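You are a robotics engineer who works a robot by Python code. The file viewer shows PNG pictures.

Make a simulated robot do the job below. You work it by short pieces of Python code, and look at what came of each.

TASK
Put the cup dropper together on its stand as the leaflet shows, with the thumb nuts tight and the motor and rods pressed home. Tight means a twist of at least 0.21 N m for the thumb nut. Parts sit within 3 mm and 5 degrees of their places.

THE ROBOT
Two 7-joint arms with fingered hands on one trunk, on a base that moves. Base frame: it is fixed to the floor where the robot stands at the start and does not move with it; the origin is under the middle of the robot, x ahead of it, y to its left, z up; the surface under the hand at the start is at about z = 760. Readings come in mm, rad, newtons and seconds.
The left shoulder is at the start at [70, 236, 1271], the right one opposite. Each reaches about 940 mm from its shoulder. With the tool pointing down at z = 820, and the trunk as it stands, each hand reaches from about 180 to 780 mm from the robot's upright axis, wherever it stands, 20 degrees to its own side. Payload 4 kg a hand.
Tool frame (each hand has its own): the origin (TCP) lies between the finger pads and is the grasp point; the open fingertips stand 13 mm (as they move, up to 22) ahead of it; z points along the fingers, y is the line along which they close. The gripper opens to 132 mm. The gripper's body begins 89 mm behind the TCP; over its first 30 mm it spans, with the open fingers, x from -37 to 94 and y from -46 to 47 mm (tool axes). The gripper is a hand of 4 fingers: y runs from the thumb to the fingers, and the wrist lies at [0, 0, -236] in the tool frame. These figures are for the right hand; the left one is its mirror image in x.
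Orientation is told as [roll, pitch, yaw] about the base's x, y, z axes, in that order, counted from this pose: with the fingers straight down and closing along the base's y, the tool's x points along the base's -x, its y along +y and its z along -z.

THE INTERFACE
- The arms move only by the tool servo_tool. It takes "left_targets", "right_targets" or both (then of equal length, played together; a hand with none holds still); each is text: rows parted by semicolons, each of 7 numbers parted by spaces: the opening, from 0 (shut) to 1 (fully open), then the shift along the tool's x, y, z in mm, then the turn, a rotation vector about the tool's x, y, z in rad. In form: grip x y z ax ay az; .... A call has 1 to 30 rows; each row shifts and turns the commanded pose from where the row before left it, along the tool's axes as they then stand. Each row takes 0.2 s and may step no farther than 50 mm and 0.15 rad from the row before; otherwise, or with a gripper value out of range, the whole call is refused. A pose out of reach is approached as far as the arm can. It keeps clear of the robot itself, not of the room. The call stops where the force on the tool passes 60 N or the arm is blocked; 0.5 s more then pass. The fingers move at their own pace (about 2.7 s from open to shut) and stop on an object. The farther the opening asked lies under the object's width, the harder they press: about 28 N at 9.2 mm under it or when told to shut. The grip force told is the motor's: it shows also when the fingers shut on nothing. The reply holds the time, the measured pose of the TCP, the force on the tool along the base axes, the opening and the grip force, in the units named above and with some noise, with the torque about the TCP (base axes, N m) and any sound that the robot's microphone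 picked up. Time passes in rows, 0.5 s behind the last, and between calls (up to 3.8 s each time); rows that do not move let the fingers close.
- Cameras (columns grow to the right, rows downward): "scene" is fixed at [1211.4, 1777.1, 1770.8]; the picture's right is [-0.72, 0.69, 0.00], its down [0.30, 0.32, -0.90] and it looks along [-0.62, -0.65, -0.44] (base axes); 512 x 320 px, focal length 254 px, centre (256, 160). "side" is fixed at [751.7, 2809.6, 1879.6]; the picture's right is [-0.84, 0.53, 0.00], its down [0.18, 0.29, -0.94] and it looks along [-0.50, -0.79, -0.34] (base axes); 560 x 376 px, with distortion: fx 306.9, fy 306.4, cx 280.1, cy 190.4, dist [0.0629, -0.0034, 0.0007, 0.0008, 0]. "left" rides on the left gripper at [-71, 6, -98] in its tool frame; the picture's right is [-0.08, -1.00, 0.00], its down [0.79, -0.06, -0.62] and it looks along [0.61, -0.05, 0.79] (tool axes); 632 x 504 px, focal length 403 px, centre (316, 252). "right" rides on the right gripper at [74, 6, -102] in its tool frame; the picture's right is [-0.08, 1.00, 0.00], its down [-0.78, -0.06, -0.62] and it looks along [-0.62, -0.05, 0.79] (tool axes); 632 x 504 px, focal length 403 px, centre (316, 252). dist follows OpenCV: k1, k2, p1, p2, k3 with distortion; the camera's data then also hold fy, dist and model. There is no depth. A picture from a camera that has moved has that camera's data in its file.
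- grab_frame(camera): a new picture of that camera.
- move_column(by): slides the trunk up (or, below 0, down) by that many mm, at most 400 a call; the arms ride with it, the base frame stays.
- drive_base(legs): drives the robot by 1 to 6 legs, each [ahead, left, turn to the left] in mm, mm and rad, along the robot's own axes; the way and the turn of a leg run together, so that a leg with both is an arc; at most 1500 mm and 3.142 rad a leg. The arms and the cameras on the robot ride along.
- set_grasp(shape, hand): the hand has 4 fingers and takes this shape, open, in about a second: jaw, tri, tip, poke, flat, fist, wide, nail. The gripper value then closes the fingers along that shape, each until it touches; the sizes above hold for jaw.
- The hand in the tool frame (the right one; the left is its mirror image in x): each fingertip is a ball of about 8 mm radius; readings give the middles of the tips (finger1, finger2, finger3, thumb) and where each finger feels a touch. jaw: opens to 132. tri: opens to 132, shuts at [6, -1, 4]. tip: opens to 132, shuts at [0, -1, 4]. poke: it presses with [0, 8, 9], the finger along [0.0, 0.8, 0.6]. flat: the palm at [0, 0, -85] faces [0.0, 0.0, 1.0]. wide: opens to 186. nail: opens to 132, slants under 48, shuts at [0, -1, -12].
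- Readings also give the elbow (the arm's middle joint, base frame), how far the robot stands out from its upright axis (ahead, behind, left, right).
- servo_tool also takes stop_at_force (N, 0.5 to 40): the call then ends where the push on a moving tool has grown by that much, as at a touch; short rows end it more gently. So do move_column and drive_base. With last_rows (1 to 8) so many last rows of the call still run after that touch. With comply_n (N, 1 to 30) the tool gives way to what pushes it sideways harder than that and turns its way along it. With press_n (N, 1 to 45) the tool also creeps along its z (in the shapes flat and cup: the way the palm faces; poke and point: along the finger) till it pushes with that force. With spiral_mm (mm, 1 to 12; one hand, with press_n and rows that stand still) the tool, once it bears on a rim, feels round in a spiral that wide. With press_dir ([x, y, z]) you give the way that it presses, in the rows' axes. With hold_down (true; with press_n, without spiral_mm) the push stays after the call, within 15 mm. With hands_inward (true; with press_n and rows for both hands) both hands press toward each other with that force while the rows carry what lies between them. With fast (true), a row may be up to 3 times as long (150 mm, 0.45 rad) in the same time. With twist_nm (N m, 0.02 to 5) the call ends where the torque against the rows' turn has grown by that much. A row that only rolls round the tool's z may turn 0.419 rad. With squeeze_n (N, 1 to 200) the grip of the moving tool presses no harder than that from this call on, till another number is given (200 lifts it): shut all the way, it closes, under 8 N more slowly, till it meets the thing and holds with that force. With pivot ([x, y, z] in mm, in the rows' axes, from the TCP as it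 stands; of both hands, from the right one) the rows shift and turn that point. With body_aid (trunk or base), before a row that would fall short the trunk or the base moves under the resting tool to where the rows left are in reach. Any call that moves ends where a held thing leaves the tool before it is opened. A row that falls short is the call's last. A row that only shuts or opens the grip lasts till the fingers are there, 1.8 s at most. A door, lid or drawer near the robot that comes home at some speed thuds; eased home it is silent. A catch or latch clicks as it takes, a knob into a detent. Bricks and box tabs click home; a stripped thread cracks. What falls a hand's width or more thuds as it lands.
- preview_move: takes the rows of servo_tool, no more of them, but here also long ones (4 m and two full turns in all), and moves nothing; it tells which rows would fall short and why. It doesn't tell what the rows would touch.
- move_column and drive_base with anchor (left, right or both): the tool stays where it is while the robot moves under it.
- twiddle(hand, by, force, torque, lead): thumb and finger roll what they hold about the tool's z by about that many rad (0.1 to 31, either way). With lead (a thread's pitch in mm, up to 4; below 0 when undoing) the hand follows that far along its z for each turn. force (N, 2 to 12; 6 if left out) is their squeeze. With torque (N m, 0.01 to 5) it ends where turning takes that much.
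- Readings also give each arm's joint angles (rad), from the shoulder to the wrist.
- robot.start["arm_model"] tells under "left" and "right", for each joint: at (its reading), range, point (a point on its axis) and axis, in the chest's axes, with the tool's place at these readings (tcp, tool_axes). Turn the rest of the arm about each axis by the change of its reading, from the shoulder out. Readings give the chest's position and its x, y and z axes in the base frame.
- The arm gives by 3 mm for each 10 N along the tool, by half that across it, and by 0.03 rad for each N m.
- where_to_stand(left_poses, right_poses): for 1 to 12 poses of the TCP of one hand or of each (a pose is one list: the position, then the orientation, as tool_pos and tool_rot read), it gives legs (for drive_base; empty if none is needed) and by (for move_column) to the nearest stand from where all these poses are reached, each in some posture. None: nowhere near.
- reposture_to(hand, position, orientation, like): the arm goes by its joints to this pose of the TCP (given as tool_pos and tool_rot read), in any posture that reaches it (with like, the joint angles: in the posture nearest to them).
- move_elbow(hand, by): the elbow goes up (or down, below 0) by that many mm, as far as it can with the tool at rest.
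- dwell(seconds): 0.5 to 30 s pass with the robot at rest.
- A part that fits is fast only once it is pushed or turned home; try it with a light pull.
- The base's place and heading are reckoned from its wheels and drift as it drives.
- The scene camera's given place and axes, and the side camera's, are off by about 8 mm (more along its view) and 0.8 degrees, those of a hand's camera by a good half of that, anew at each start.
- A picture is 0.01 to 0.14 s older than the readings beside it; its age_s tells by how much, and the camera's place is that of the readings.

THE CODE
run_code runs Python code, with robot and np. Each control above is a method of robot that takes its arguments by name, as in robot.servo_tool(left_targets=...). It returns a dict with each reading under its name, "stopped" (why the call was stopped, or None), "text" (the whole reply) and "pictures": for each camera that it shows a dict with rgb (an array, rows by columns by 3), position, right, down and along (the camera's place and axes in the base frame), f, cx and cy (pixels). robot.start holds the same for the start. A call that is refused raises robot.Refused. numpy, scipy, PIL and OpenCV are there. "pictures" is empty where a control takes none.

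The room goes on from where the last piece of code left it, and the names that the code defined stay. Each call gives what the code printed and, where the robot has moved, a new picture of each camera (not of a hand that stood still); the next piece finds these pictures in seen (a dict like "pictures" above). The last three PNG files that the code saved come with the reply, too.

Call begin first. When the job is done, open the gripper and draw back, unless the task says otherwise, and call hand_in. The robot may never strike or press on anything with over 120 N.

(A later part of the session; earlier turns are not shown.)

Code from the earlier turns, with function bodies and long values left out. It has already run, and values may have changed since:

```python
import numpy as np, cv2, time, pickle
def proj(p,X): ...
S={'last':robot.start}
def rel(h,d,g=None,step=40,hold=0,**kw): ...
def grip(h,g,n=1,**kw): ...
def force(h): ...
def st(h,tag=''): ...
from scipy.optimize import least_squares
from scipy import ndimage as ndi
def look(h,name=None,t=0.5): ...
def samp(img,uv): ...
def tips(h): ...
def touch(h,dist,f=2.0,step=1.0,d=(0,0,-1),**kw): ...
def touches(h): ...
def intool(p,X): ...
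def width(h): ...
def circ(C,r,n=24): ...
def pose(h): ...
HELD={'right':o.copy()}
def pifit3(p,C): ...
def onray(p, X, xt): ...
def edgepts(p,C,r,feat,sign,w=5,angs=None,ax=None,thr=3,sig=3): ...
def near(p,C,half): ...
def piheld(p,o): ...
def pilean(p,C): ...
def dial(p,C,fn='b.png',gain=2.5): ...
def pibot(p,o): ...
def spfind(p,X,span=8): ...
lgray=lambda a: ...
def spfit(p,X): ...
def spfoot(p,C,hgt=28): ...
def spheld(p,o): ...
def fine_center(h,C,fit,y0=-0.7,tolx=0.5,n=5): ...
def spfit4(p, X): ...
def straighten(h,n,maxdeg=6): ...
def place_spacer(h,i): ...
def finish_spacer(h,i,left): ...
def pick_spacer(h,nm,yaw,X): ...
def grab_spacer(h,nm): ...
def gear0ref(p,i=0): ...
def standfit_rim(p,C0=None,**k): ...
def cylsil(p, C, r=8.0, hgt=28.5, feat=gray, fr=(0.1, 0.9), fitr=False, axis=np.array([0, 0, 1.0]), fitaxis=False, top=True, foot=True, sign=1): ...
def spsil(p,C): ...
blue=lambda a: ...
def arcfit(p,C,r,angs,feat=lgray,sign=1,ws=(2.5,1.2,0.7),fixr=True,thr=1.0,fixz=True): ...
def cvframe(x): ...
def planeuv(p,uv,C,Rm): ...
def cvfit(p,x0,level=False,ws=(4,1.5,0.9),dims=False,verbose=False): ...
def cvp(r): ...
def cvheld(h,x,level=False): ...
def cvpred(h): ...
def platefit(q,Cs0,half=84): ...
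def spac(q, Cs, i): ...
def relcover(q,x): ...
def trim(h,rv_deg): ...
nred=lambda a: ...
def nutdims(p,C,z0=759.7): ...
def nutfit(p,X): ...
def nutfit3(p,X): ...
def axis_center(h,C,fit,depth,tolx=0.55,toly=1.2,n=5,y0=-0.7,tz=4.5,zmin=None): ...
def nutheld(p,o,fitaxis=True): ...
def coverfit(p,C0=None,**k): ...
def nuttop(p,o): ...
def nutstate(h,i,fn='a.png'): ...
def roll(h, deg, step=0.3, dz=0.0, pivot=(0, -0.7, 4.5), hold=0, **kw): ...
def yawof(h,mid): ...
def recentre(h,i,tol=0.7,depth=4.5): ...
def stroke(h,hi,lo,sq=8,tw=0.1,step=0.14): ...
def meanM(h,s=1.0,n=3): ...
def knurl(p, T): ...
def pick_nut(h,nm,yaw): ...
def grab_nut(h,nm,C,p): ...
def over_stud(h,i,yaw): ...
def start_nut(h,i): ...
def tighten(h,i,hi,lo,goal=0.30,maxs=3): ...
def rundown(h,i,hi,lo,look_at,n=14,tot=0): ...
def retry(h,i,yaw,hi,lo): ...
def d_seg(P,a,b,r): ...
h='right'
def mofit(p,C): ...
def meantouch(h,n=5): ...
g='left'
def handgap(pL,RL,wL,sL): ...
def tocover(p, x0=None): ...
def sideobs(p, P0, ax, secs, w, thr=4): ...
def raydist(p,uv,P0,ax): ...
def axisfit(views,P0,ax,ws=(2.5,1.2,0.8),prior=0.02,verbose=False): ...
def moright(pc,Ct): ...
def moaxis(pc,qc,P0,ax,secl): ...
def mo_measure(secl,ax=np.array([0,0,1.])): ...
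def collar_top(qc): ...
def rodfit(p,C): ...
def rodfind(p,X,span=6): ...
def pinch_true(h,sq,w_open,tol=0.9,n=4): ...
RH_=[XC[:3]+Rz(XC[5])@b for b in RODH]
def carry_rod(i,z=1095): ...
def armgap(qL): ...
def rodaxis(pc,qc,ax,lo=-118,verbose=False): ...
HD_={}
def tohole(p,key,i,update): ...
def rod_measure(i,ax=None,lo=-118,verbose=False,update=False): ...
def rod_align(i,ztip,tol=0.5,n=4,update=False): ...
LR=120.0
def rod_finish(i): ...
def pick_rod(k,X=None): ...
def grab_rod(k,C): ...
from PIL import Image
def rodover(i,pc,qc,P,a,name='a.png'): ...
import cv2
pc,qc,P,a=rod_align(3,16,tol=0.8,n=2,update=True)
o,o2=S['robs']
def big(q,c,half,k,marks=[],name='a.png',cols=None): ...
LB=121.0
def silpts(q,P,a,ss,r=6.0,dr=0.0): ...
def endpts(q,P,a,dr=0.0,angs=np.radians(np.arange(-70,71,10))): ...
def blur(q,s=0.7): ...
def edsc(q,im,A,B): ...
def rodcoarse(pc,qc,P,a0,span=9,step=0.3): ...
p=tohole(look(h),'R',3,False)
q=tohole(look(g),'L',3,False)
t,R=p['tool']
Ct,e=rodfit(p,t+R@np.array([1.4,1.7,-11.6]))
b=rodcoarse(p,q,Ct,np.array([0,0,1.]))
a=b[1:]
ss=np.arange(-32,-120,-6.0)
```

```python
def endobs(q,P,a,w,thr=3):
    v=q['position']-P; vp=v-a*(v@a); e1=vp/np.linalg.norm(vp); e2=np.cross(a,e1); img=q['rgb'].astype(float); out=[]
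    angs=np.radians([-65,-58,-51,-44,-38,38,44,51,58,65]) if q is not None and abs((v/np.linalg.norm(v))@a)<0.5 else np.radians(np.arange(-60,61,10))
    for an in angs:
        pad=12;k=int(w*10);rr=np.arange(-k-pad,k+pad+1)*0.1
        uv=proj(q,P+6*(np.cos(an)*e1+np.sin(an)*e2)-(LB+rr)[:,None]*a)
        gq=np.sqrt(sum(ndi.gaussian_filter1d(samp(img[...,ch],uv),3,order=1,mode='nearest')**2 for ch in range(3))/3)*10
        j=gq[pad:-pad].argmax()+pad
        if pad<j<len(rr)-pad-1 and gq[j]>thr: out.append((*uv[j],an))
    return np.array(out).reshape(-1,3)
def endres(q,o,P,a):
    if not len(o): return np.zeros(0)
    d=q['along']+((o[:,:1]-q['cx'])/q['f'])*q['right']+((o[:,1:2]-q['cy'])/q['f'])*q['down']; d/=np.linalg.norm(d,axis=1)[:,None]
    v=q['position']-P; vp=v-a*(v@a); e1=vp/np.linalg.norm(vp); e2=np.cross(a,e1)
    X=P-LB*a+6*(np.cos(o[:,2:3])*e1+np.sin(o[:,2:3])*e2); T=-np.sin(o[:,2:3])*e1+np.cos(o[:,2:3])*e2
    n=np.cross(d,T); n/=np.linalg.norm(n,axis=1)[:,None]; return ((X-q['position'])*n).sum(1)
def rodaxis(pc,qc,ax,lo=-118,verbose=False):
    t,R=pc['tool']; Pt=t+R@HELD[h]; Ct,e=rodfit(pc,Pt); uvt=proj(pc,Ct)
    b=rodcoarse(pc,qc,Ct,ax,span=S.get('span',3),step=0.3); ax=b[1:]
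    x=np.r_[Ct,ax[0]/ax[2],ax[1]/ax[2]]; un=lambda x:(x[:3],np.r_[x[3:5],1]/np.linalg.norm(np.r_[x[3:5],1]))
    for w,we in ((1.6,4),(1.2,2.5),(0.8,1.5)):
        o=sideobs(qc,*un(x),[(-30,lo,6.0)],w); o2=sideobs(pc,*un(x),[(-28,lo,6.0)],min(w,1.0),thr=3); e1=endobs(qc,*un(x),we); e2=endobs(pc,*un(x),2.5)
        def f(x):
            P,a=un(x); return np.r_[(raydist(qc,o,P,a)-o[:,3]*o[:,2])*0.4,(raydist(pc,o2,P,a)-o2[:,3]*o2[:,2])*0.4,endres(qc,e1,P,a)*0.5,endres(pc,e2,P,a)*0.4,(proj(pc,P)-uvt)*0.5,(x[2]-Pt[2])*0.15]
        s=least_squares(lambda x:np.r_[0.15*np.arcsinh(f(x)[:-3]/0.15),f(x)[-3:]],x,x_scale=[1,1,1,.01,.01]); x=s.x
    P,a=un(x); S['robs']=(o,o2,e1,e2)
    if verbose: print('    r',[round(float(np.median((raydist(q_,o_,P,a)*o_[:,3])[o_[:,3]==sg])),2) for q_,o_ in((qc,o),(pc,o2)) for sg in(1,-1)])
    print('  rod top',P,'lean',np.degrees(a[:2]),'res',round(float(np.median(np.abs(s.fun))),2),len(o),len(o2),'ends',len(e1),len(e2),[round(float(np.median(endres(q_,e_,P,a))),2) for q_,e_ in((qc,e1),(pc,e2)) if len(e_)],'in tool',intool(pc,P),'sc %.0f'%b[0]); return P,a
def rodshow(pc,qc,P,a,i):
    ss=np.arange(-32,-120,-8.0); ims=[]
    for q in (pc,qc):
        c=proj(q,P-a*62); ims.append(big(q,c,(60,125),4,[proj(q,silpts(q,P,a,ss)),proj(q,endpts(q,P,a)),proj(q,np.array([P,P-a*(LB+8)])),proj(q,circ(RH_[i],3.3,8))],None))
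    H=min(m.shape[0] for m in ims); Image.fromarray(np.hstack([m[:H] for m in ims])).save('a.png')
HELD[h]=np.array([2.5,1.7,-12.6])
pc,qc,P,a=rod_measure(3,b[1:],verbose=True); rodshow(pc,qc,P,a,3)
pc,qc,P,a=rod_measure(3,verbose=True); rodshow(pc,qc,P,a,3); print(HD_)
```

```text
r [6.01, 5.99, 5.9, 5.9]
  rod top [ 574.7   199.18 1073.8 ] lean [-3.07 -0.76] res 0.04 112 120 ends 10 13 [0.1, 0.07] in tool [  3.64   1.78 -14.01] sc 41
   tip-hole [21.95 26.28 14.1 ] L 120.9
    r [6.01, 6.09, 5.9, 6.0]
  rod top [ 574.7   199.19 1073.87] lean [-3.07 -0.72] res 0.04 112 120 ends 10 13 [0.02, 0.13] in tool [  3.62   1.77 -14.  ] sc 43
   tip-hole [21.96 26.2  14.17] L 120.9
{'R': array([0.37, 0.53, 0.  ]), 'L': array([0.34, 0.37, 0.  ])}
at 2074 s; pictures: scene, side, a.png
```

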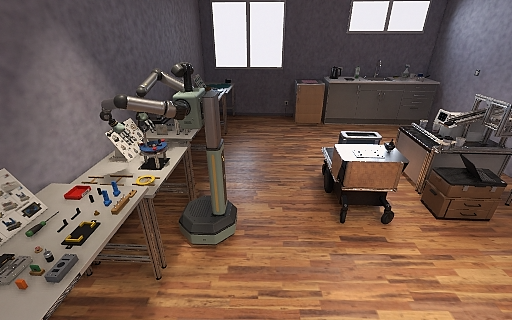

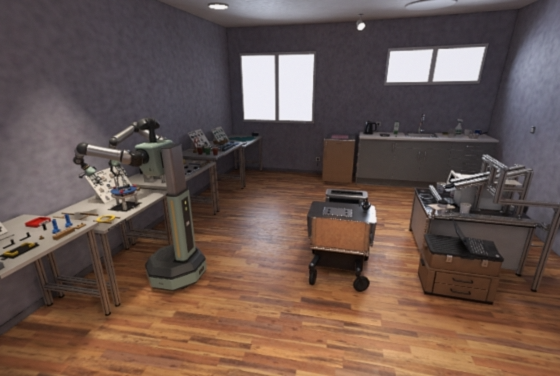

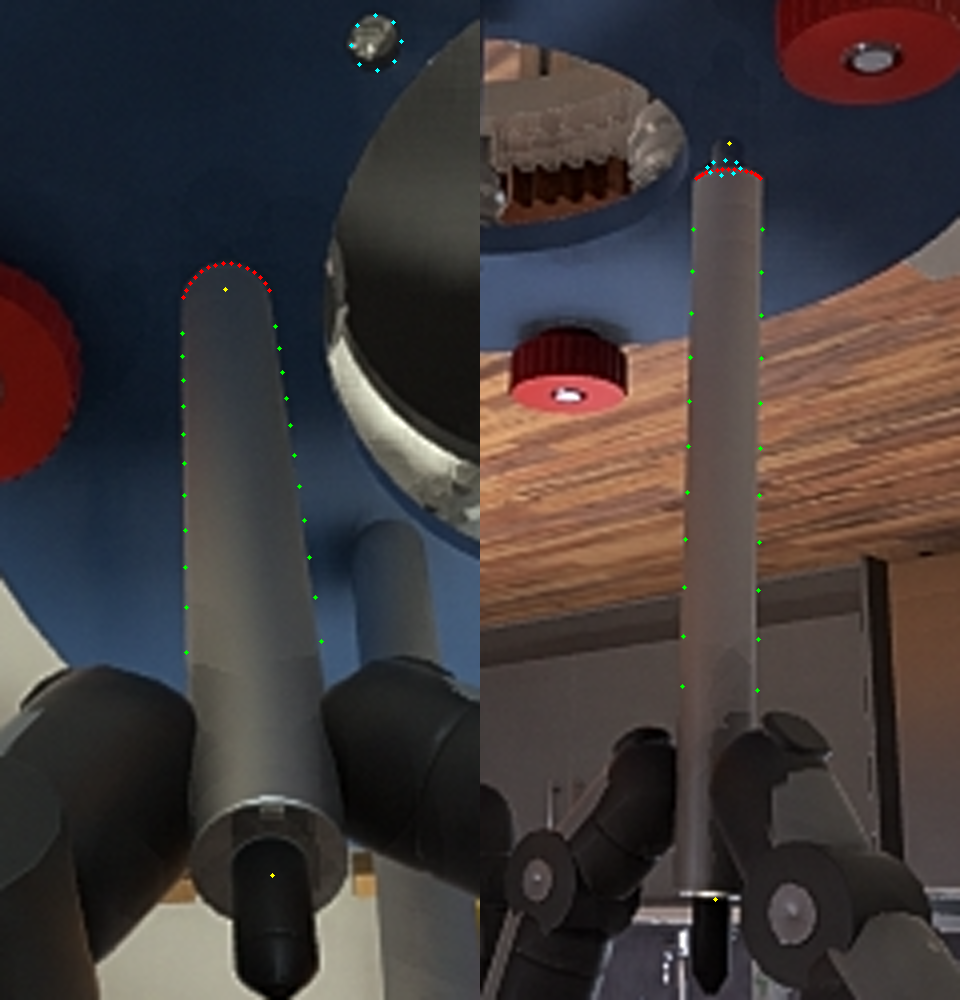

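```python
S['span']=2.4
pc,qc,P,a=rod_align(3,14,tol=0.8,n=3,update=False); rodshow(pc,qc,P,a,3); st(h)
```

```text
rod top [ 574.66  199.15 1073.87] lean [-3.07 -0.77] res 0.04 113 120 ends 10 13 [0.04, 0.1] in tool [  3.75   1.79 -14.21] sc 43
   tip-hole [21.92 26.25 14.17] L 120.9
  rod top [ 563.76  179.14 1074.29] lean [0.32 0.56] res 0.04 110 119 ends 10 13 [-0.05, -0.06] in tool [  2.18   1.62 -12.02] sc 38
   tip-hole [ 3.44  3.29 14.4 ] L 121.0
  rod top [ 561.02  176.73 1074.62] lean [0.32 0.58] res 0.04 116 118 ends 10 12 [0.01, -0.07] in tool [  2.19   1.62 -11.95] sc 39
   tip-hole [ 0.69  0.82 14.73] L 121.1
  rod top [ 560.34  175.78 1074.67] lean [0.29 0.63] res 0.04 114 120 ends 10 12 [0.02, 0.06] in tool [  2.1    1.64 -11.83] sc 37
   tip-hole [ 0.1  -0.24 14.79] L 120.9
 r t 2082.8 p [ 560.2  177.7 1061.3] rpy(deg) [ 3.1  0.8 90. ] F [-0.6 -0.4 -0.9] M [ 0.01  0.01 -0.01] w 9.0 ff 9.7 stop None
at 2083 s; pictures: scene, right, side, a.png
```

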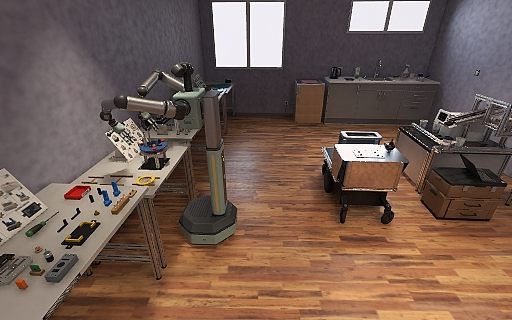

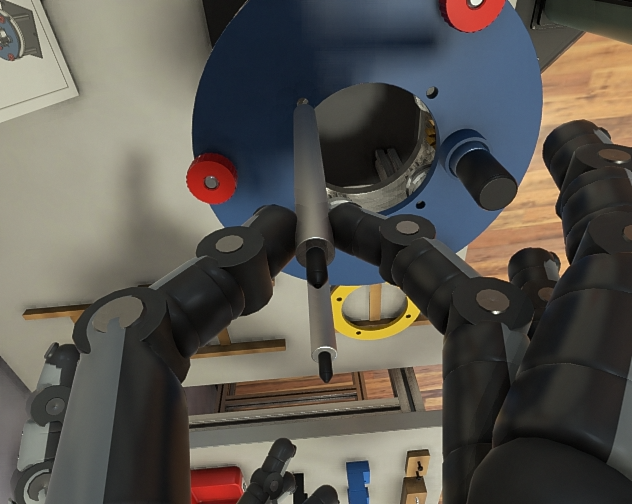

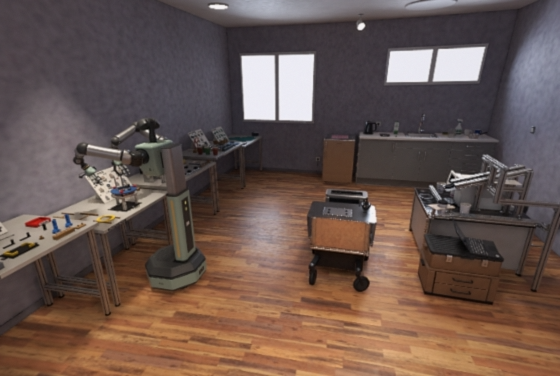

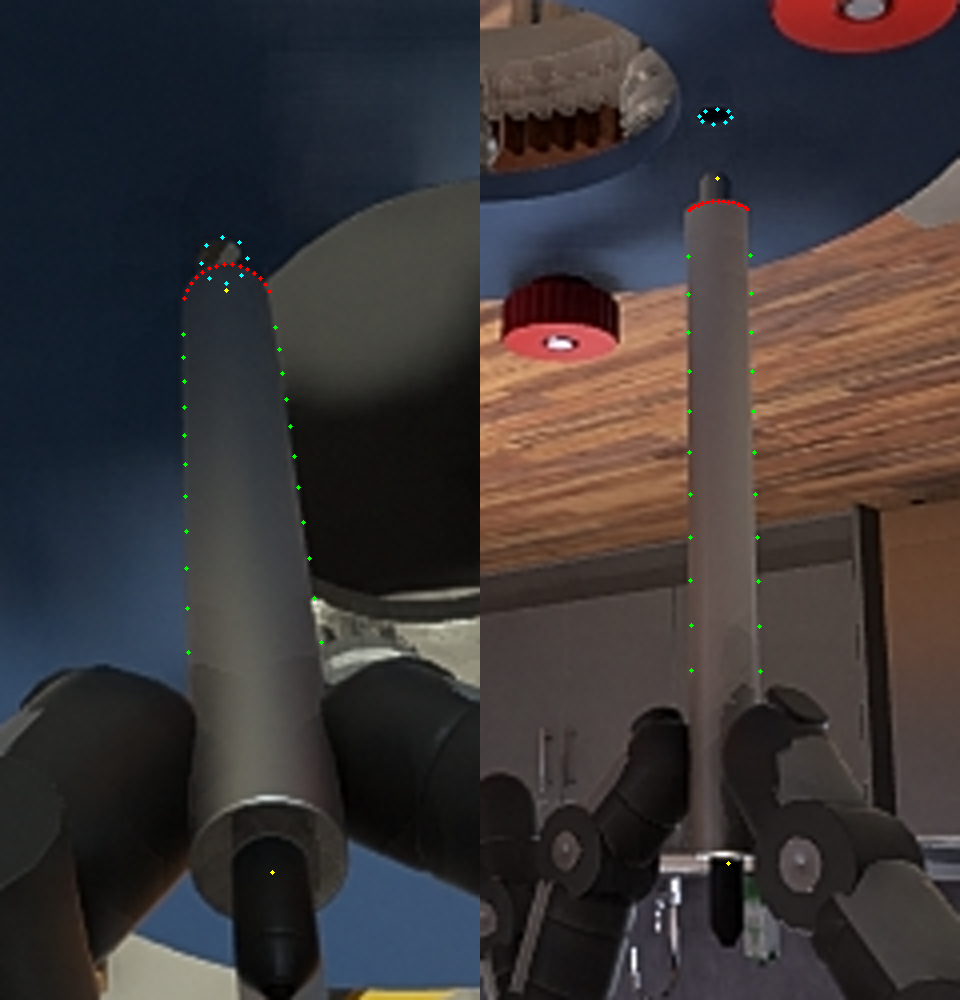

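```python
pc,qc,P,a=rod_align(3,3.8,tol=0.45,n=4,update=False); rodshow(pc,qc,P,a,3); st(h)
```

```text
rod top [ 560.25  175.7  1074.7 ] lean [0.28 0.64] res 0.04 112 120 ends 10 12 [-0.02, 0.14] in tool [  2.21   1.64 -11.93] sc 37
   tip-hole [ 0.01 -0.34 14.82] L 121.0
  rod top [ 559.68  176.52 1064.01] lean [0.34 0.54] res 0.04 113 118 ends 10 10 [-0.04, -0.13] in tool [  2.22   1.59 -11.94] sc 39
   tip-hole [-0.69  0.71  4.12] L 120.9
  rod top [ 560.07  175.62 1064.19] lean [0.32 0.57] res 0.04 114 120 ends 10 13 [0.01, -0.07] in tool [  2.11   1.63 -11.83] sc 41
   tip-hole [-0.25 -0.25  4.3 ] L 121.0
 r t 2087.4 p [ 560.9  177.7 1050.7] rpy(deg) [ 3.1  0.8 90. ] F [ 0.1  0.5 -0.9] M [-0.03  0.04 -0.02] w 9.0 ff 10.2 stop None
at 2087 s; pictures: scene, right, side, a.png
```

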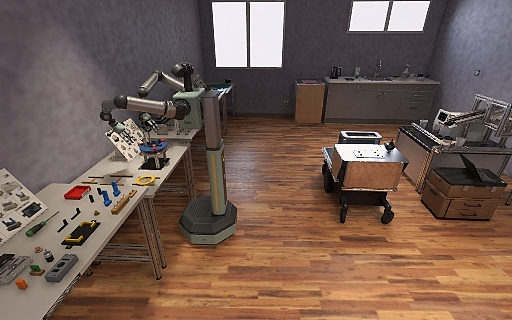

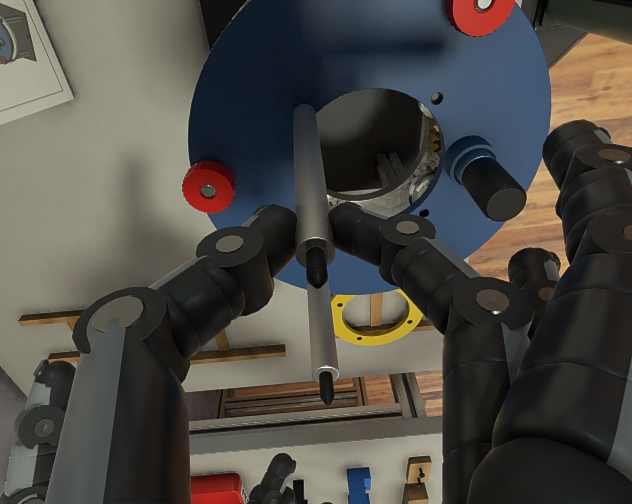

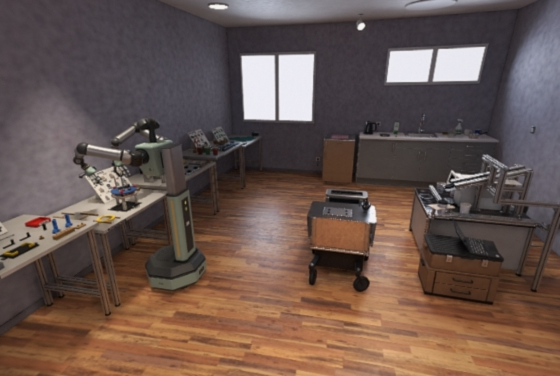

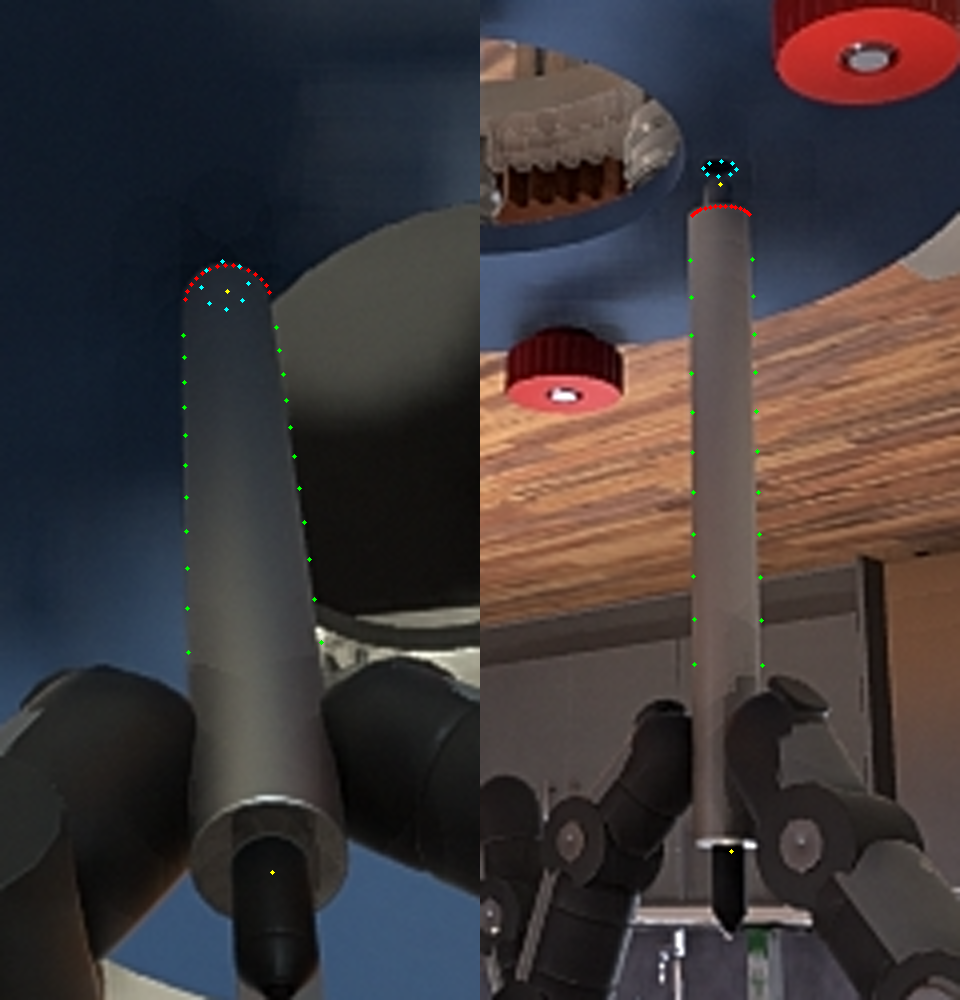

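```python
r=touch(h,12,f=3,step=0.7); st(h); print(force(h),touches(h))
pc,qc,P,a=rod_measure(3); rodshow(pc,qc,P,a,3)
```

```text
STOP: stopped in row 18 (right hand): the held thing left the tool; the comm
 r t 2091.9 p [ 561.4  175.8 1036.9] rpy(deg) [ 3.1  0.8 90. ] F [ 0.1 -0.3 -0.2] M [-0.01  0.03 -0.03] w 0.1 ff 9.8 stop stopped in row 18 (right hand): the held thing left the tool; the commanded pose is now the measured one
[ 0.15 -0.28 -0.2 ] None
  rod top [ 558.7   170.04 1054.16] lean [-0.61 -1.84] res 0.05 45 94 ends 10 11 [-0.04, 0.43] in tool [  7.02   2.69 -15.57] sc 29
   tip-hole [ 0.47 -0.46 -5.67] L 121.1
at 2093 s; pictures: scene, right, side, a.png
```

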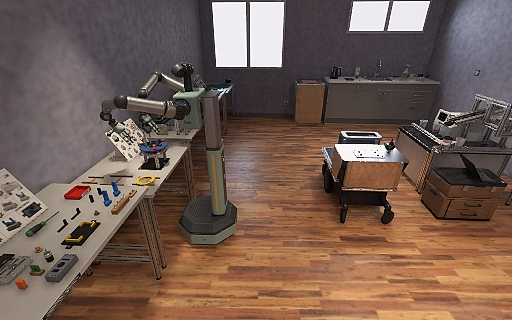

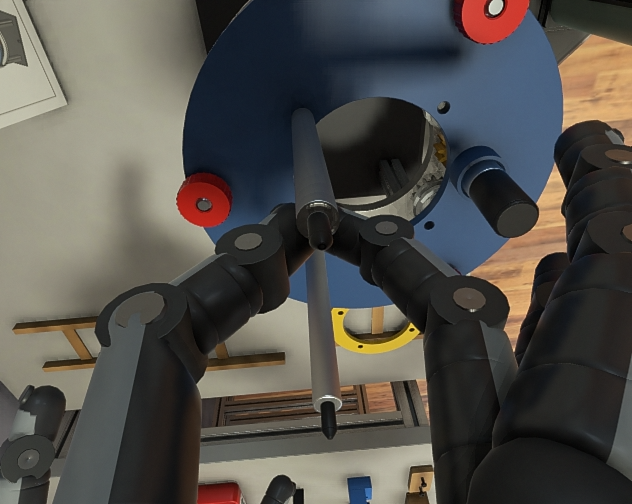

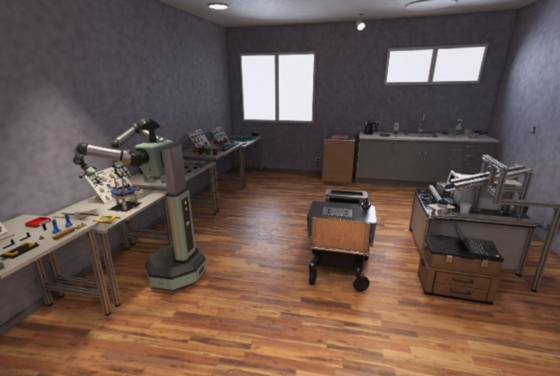

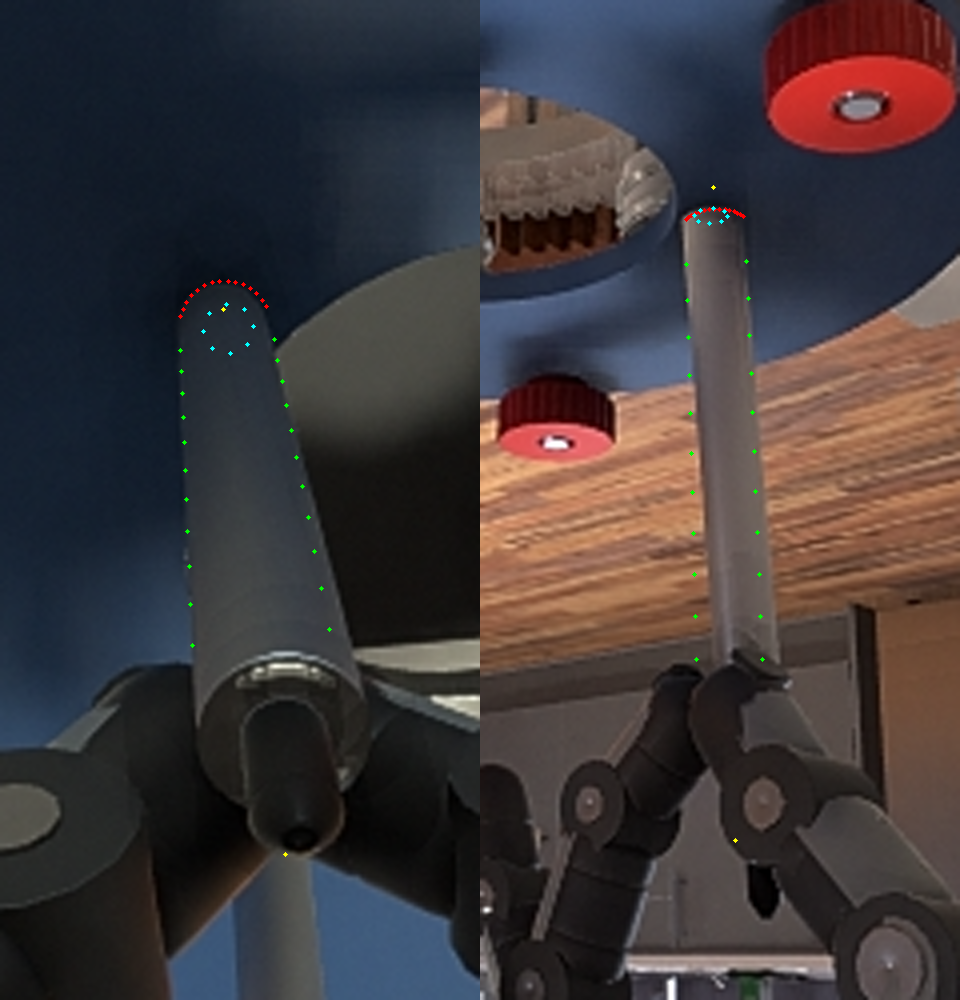

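```python
print(r['text'])
p=tohole(look(h),'R',3,False); q=tohole(look(g),'L',3,False)
# rod pivoting about the hole: search lean with both pictures
ip,iq=blur(p),blur(q); ss=np.arange(-4,-120,-4.0); ssq=np.arange(-32,-120,-4.0); best=[]
for gx in np.radians(np.arange(-5,5.01,0.25)):
    for gy in np.radians(np.arange(-12,0,0.25)):
        a=np.r_[gx,gy,1]; a/=np.linalg.norm(a); P=RH_[3]+[0,0,-2]+a*(LB+3.5)
        best.append((edsc(p,ip,silpts(p,P,a,ss,dr=0.6),silpts(p,P,a,ss,dr=-0.6))+edsc(q,iq,silpts(q,P,a,ssq,dr=0.6),silpts(q,P,a,ssq,dr=-0.6)),*a))
best=np.array(best); b=best[best[:,0].argmax()]; a=b[1:]; P=RH_[3]+[0,0,-2]+a*(LB+3.5); print(b[0],np.degrees(a[:2]),P,intool(p,P))
rodshow(p,q,P,a,3); print(tips(h))
```

```text
t: 2091.9
left_tool_pos: [680.7, -244.8, 1034.1]
left_tool_rot: [-0.005, 0.518, -0.11]
left_wrist_force: [0.3, -0.5, -1.2]
left_moment: [-0.02, 0.02, 0.01]
left_gripper_width: 132.2
left_finger_force: 0.0
left_shape: tip
left_fingertips: [[-22.5, 102.9, -11.8], [-0.4, 74.4, 5.8], [22.9, 103.3, -12.3], [0.3, -75.8, 3.8]]
left_joint angles: [1.951, 0.559, -2.105, 1.473, -1.267, 0.864, -1.566]
left_elbow: [736.3, 21.5, 1381.3]
right_tool_pos: [516.1, -285.6, 1036.8]
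right_tool_rot: [0.054, 0.014, 0.764]
right_wrist_force: [-0.1, -0.3, -0.2]
right_moment: [0.01, 0.03, -0.03]
right_gripper_width: 0.1
right_finger_force: 9.8
right_shape: tip
right_fingertips: [[22.8, 99.7, -10.1], [0.4, 6.3, 4.5], [-23.1, 97.9, -8.7], [-0.2, -5.9, 3.3]]
right_joint angles: [2.087, 0.105, -1.93, 1.866, -1.136, 0.457, 0.194]
right_elbow: [289.9, -434.0, 1444.0]
right joints allow a turn about the tool's z of: [2.793, -3.491]
trunk travel left (down, up): [-761.0, 179.0]
robot x, y, heading: [205.1, 6.8, -0.802]
stands out: [669.0, 288.0, 482.0, 312.0]
chest position: [205.3, 3.4, 1281.5]
chest axes: [[0.6963, -0.7177, -0.004], [0.7177, 0.6963, -0.0009], [0.0034, -0.0022, 1.0]]
stopped in row 18 (right hand): the held thing left the tool; the commanded pose is now the measured one
48.33740249588794 [-0.5  -5.97] [ 558.52  161.64 1053.71] [ 15.44   2.85 -15.02]
[[ 22.7  77.    3.2]
 [  0.4   6.3   4.5]
 [-23.   78.    4.2]
 [ -0.2  -5.9   3.3]]
at 2094 s; pictures: scene, side, a.png
```

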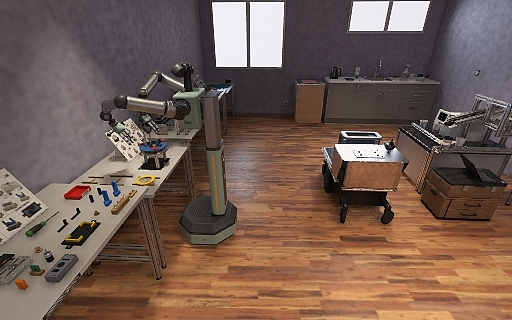

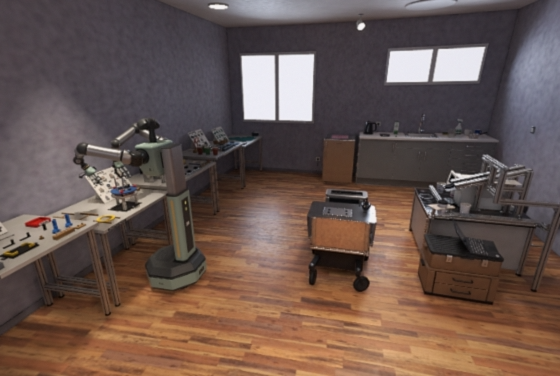

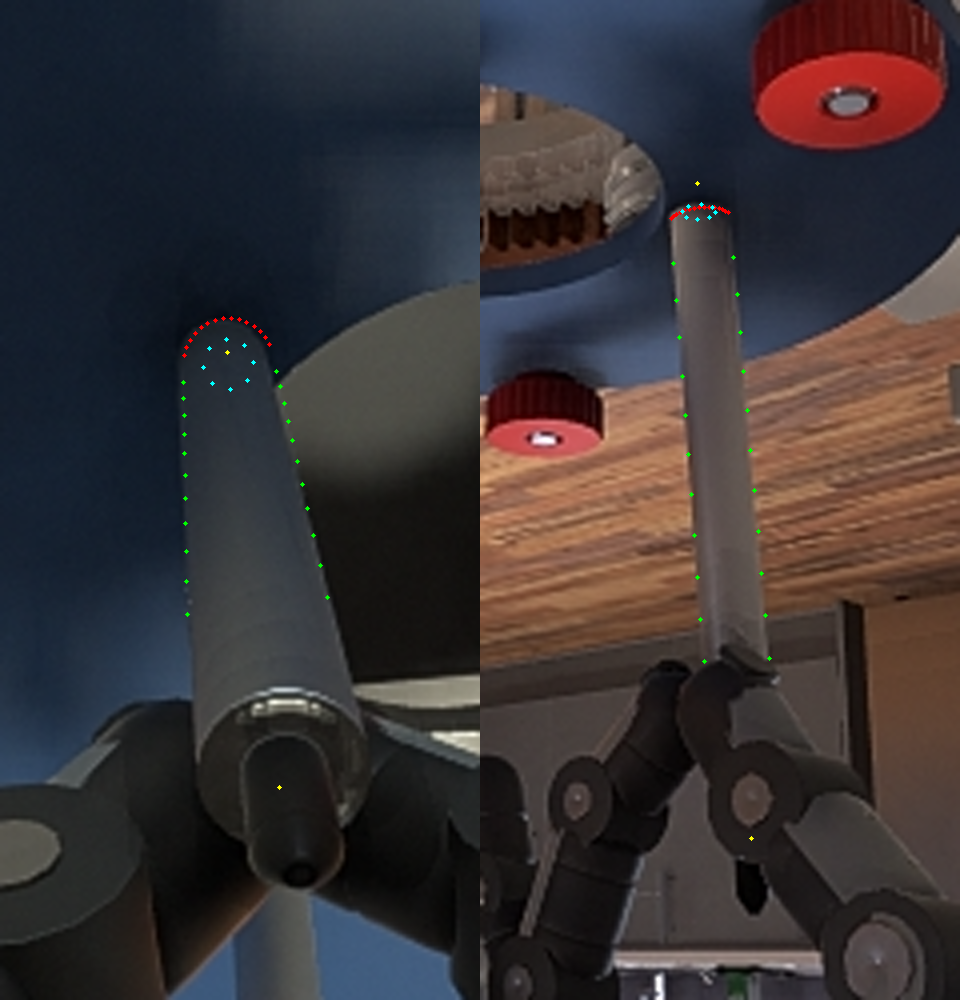

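```python
def leanfit(i,a0=None,span=8,step=0.3):
    p=tohole(look(h),'R',i,False); q=tohole(look(g),'L',i,False)
    ip,iq=blur(p),blur(q); ss=np.arange(-4,-120,-4.0); ssq=np.arange(-32,-120,-4.0); c=np.zeros(2) if a0 is None else a0[:2]
    for sp,stp in ((span,step),(0.4,0.05)):
        best=[]
        for gx in c[0]+np.radians(np.arange(-sp,sp+.001,stp)):
            for gy in c[1]+np.radians(np.arange(-sp,sp+.001,stp)):
                a=np.r_[gx,gy,1]; a/=np.linalg.norm(a); P=RH_[i]+[0,0,-2]+a*(LB+3.5)
                best.append((edsc(p,ip,silpts(p,P,a,ss,dr=0.6),silpts(p,P,a,ss,dr=-0.6))+edsc(q,iq,silpts(q,P,a,ssq,dr=0.6),silpts(q,P,a,ssq,dr=-0.6)),gx,gy))
        best=np.array(best); b=best[best[:,0].argmax()]; c=b[1:]
    a=np.r_[c,1]; a/=np.linalg.norm(a); P=RH_[i]+[0,0,-2]+a*(LB+3.5)
    Ct,e=rodfit(p,P); print('  lean',np.degrees(a[:2]),'sc %.0f'%b[0],'top',P,Ct,e,'tool',intool(p,Ct)); return p,q,Ct,a
grip(h,30/132,4,squeeze_n=10); print(force(h))
p,q,P,a=leanfit(3,a,span=2)
for it in range(3):
    t,R=p['tool']; d=(P-13*a)-(t+R@np.array([0.3,0.3,4.0])); print('d',d)
    if np.linalg.norm(d[:2])<0.6 and abs(d[2])<1.5: break
    r=rel(h,d*0.9,step=2,stop_at_force=2,hold=1)
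    p,q,P,a=leanfit(3,a,span=2)
rodshow(p,q,P,a,3); st(h)
```

```text
[-0.14 -0.14 -0.5 ]
  lean [-0.64 -5.69] sc 46 top [ 558.2   162.25 1053.77] [ 557.79  162.16 1053.77] (np.float64(0.15), 37, np.float64(5.89)) tool [ 15.01   3.59 -14.89]
d [ -2.13 -13.15   6.31]
  lean [-0.64 -5.96] sc 50 top [ 558.21  161.67 1053.71] [ 557.85  162.03 1053.71] (np.float64(0.11), 37, np.float64(5.92)) tool [ 2.69  1.14 -9.49]
d [ 0.04 -0.85  0.62]
  lean [-0.69 -6.12] sc 49 top [ 558.11  161.31 1053.67] [ 557.83  161.99 1053.67] (np.float64(0.11), 37, np.float64(5.93)) tool [ 2.63  0.41 -9.23]
d [ 0.76 -0.75  0.33]
  lean [-0.58 -5.64] sc 50 top [ 558.33  162.35 1053.78] [ 557.88  161.87 1053.78] (np.float64(0.14), 37, np.float64(5.9)) tool [ 1.75  1.62 -8.53]
 r t 2102.7 p [ 558.6  163.6 1043.4] rpy(deg) [ 3.1  0.8 90. ] F [-0.5 -0.1  0.5] M [ 0.02  0.01 -0.01] w 30.1 ff 0.1 stop None
at 2103 s; pictures: scene, right, side, a.png
```

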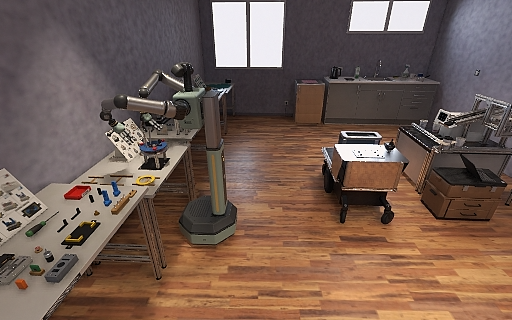

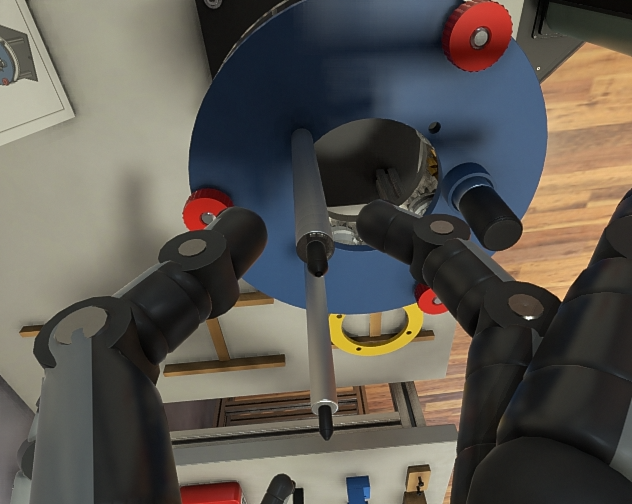

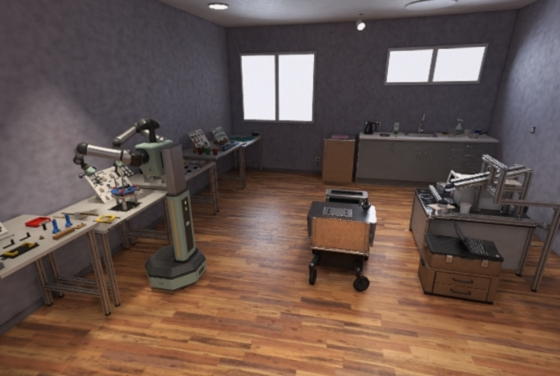

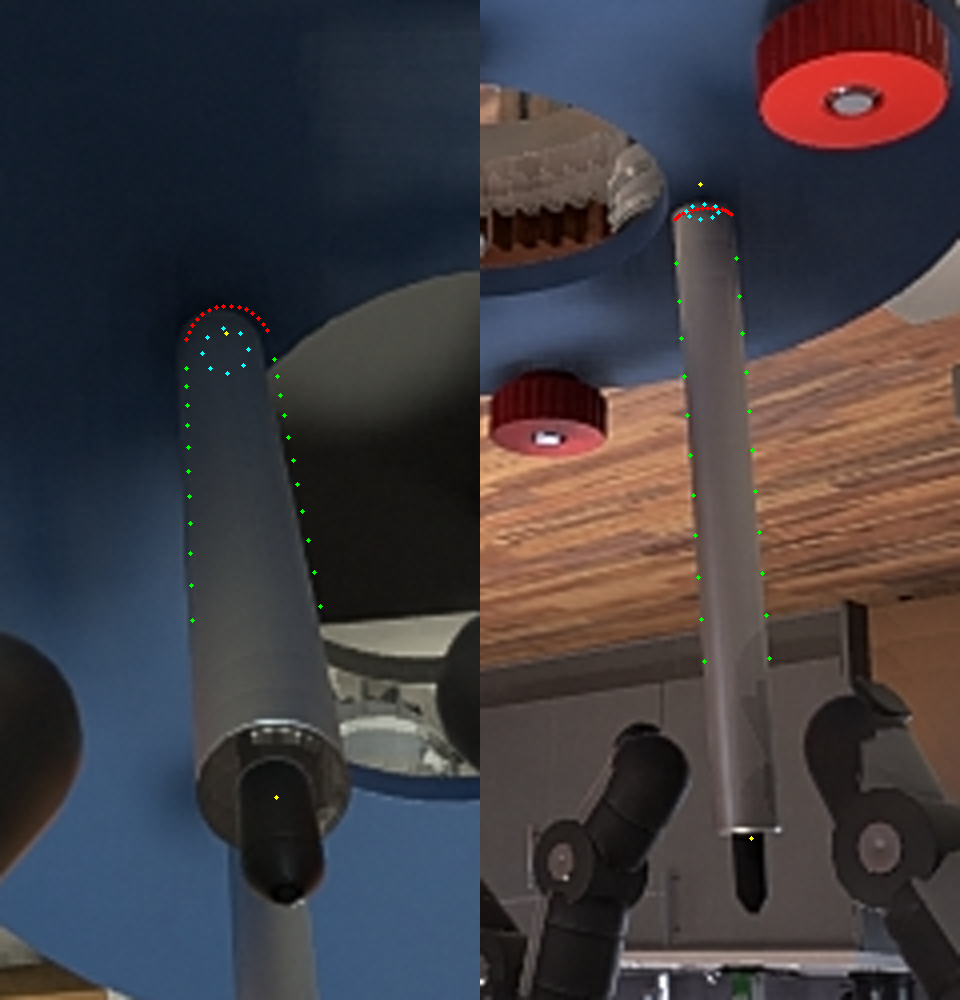

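```python
ax_,off=pinch_true(h,8,22,tol=0.6,n=4); st(h)
p,q,P,a=leanfit(3,a,span=3); rodshow(p,q,P,a,3)
```

```text
axis x -0.3 off -0.3 [0.2, 4.8, 5.1] [-0.8, -7.0, 3.7] [0.1, 10.0, 4.7] [-0.1, -15.0, 3.2] [ 0.5  -0.06 -0.3 ]
 r t 2107.4 p [ 558.6  163.6 1043.4] rpy(deg) [ 3.1  0.8 90. ] F [ 0.5 -0.1 -0.3] M [-0.01 -0.    0.01] w 8.2 ff 7.9 stop None
  lean [ 0.36 -5.71] sc 47 top [ 560.39  162.19 1053.77] [ 559.98  162.19 1053.77] (np.float64(0.06), 37, np.float64(6.0)) tool [ 1.5  -0.43 -8.72]
at 2108 s; pictures: scene, right, side, a.png
```

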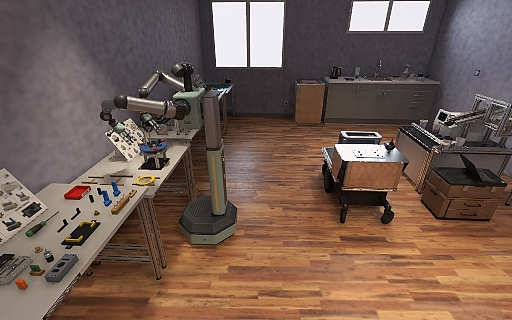

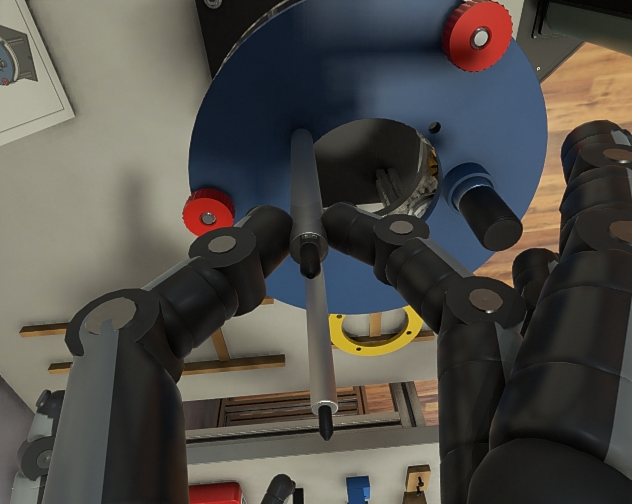

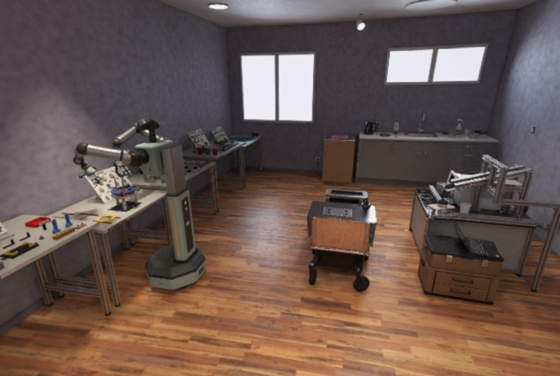

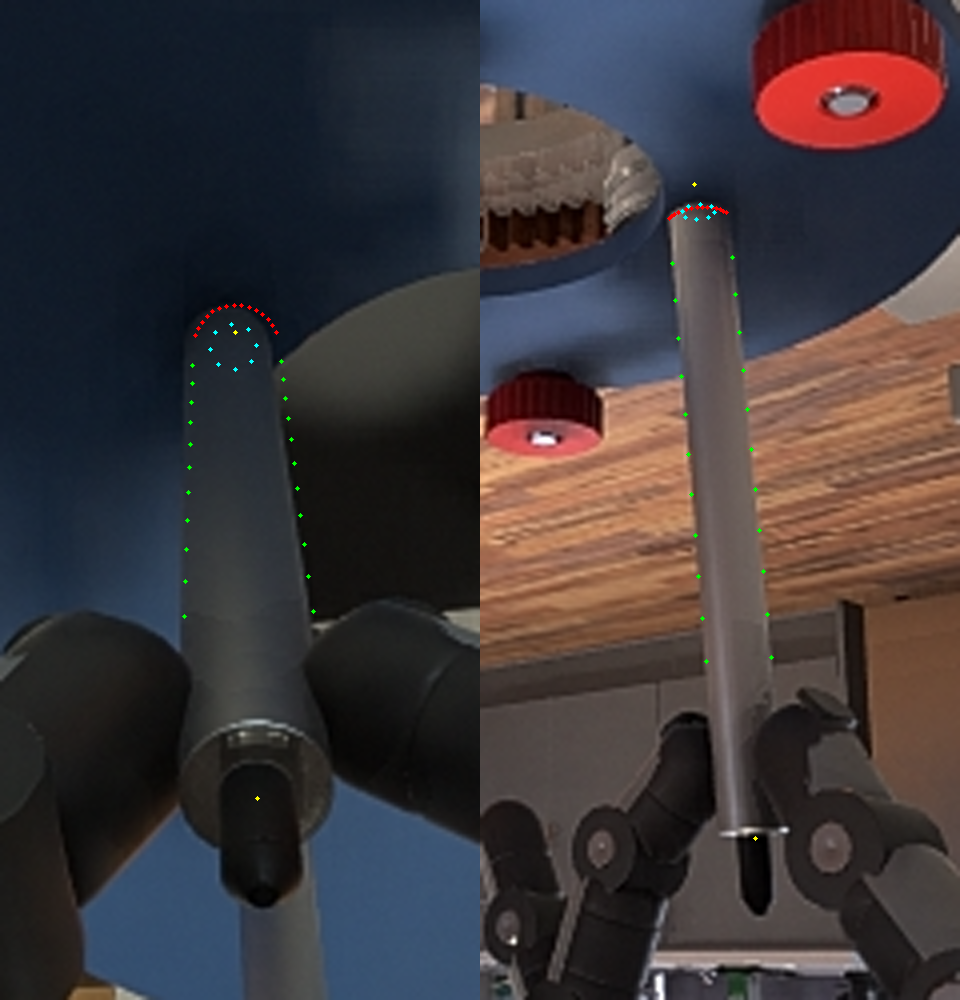

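```python
for k in range(3):
    r=rel(h,[0,3.6,0.2],step=0.9,stop_at_force=2,hold=2); print(force(h),touches(h),width(h),r['stopped'])
    if r['stopped']: break
p,q,P,a=leanfit(3,np.array([0,0,1.]),span=3); rodshow(p,q,P,a,3); st(h)
```

```text
[-0.36  0.2  -0.8 ] [None, [0.2, 5.2, 3.6], None, [-0.7, -7.7, 3.0]] 7.1 None
[0.2  0.36 1.  ] [None, [0.2, 4.5, 3.6], None, [-0.4, -7.1, 3.0]] 7.1 None
[-0.58  0.7  -0.5 ] [None, [0.0, 5.2, 4.4], None, [-1.2, -7.5, 3.2]] 7.1 None
  lean [ 0.85 -0.95] sc 45 top [ 561.45  172.55 1054.36] [ 560.9   172.9  1054.36] (np.float64(0.05), 37, np.float64(5.96)) tool [ 0.45 -0.4  -9.04]
 r t 2114.2 p [ 559.1  173.8 1044.1] rpy(deg) [ 3.1  0.8 90. ] F [-0.6  0.5  0.6] M [-0.02  0.05 -0.01] w 7.1 ff 7.7 stop None
at 2114 s; pictures: scene, right, side, a.png
```

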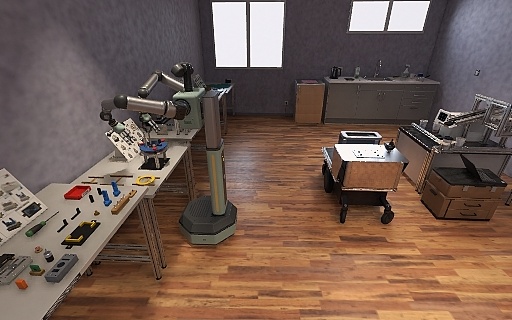

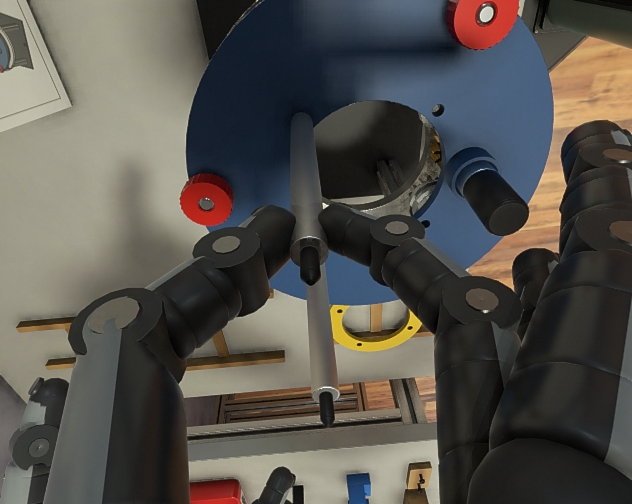

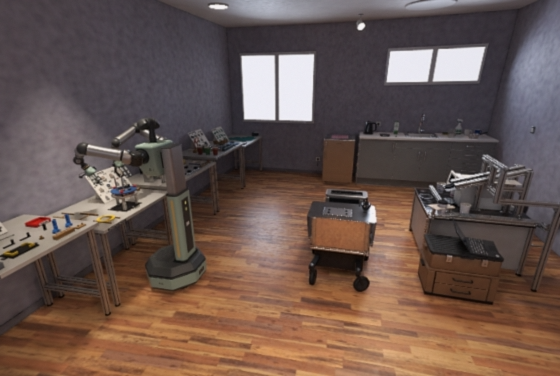

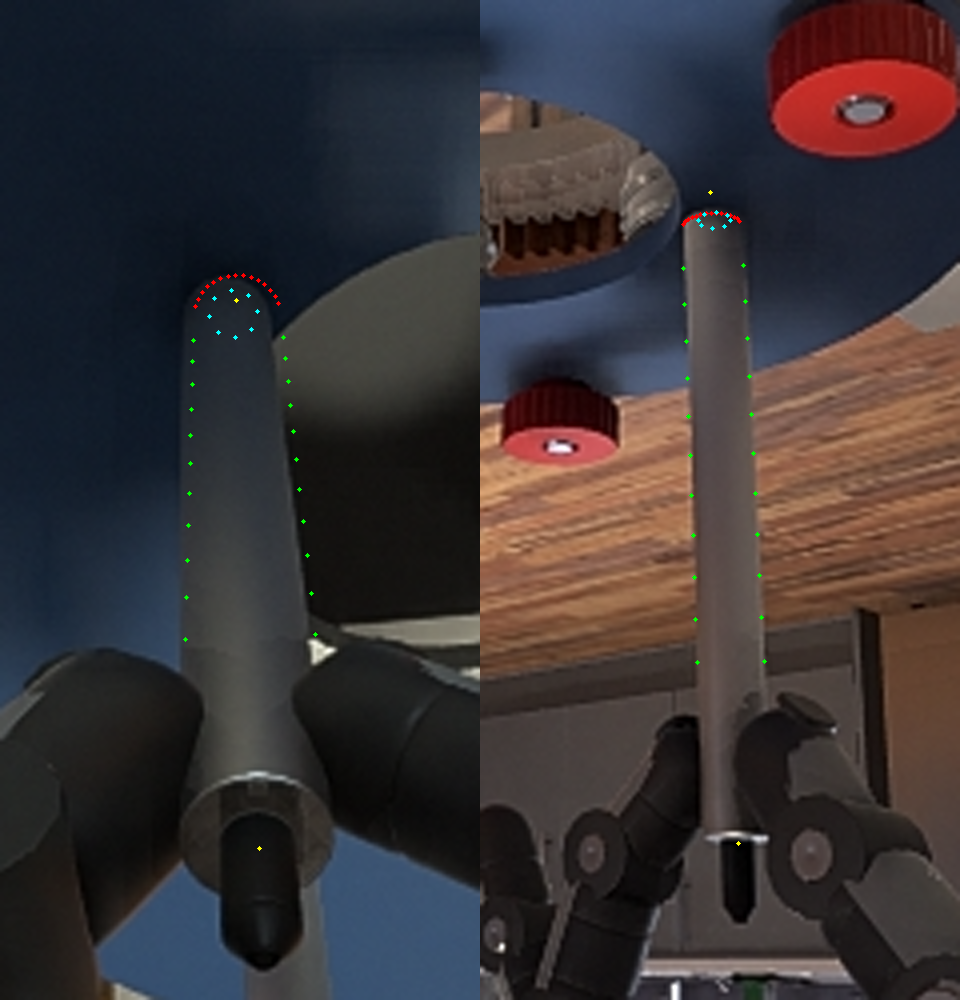

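```python
r=rel(h,[-0.8,1.3,0],step=0.7,hold=2); print(force(h),touches(h),width(h))
for k in range(8):
    r=rel(h,[0,0,-0.5],step=0.5,hold=3); F=force(h); print(k,pose(h)[0],F,touches(h),width(h),r['stopped'])
    if r['stopped'] or 'snap' in r['text'] or F[2]>6: break
    tc=touches(h)
    if tc is None or tc[1] is None or tc[3] is None or abs(tc[1][0]+tc[3][0])/2>2: break
```

```text
[-0.07 -0.07 -0.5 ] [None, [-0.4, 4.9, 3.3], None, [-1.4, -6.5, 2.8]] 7.0
0 [ 558.36  175.43 1043.86] [ 0.36 -0.2   0.  ] [None, [-0.1, 5.3, 4.1], None, [-0.6, -6.8, 3.8]] 7.1 None
1 [ 558.36  175.43 1043.36] [ 0.71 -0.27  0.7 ] [None, [0.5, 5.1, 3.4], None, [-1.1, -7.0, 2.9]] 7.1 None
2 [ 558.34  175.42 1043.01] [-0.14 -0.    1.7 ] [None, [-0.6, 4.9, 3.2], None, [-0.9, -7.0, 3.0]] 7.0 None
3 [ 558.31  175.36 1042.48] [0.2 0.5 1.6] [None, [-0.3, 5.4, 4.2], None, [-1.5, -7.1, 3.2]] 7.0 None
4 [ 558.31  175.36 1041.98] [-0.41 -0.72  2.6 ] [None, [-0.2, 4.9, 3.5], None, [-1.3, -7.1, 3.2]] 7.0 None
  [msg] heard: snap
5 [ 558.41  175.31 1041.66] [ 0.43 -0.27  4.9 ] [None, [-0.4, 5.4, 3.5], None, [-1.0, -7.2, 3.0]] 7.1 None
at 2121 s; pictures: scene, side
```

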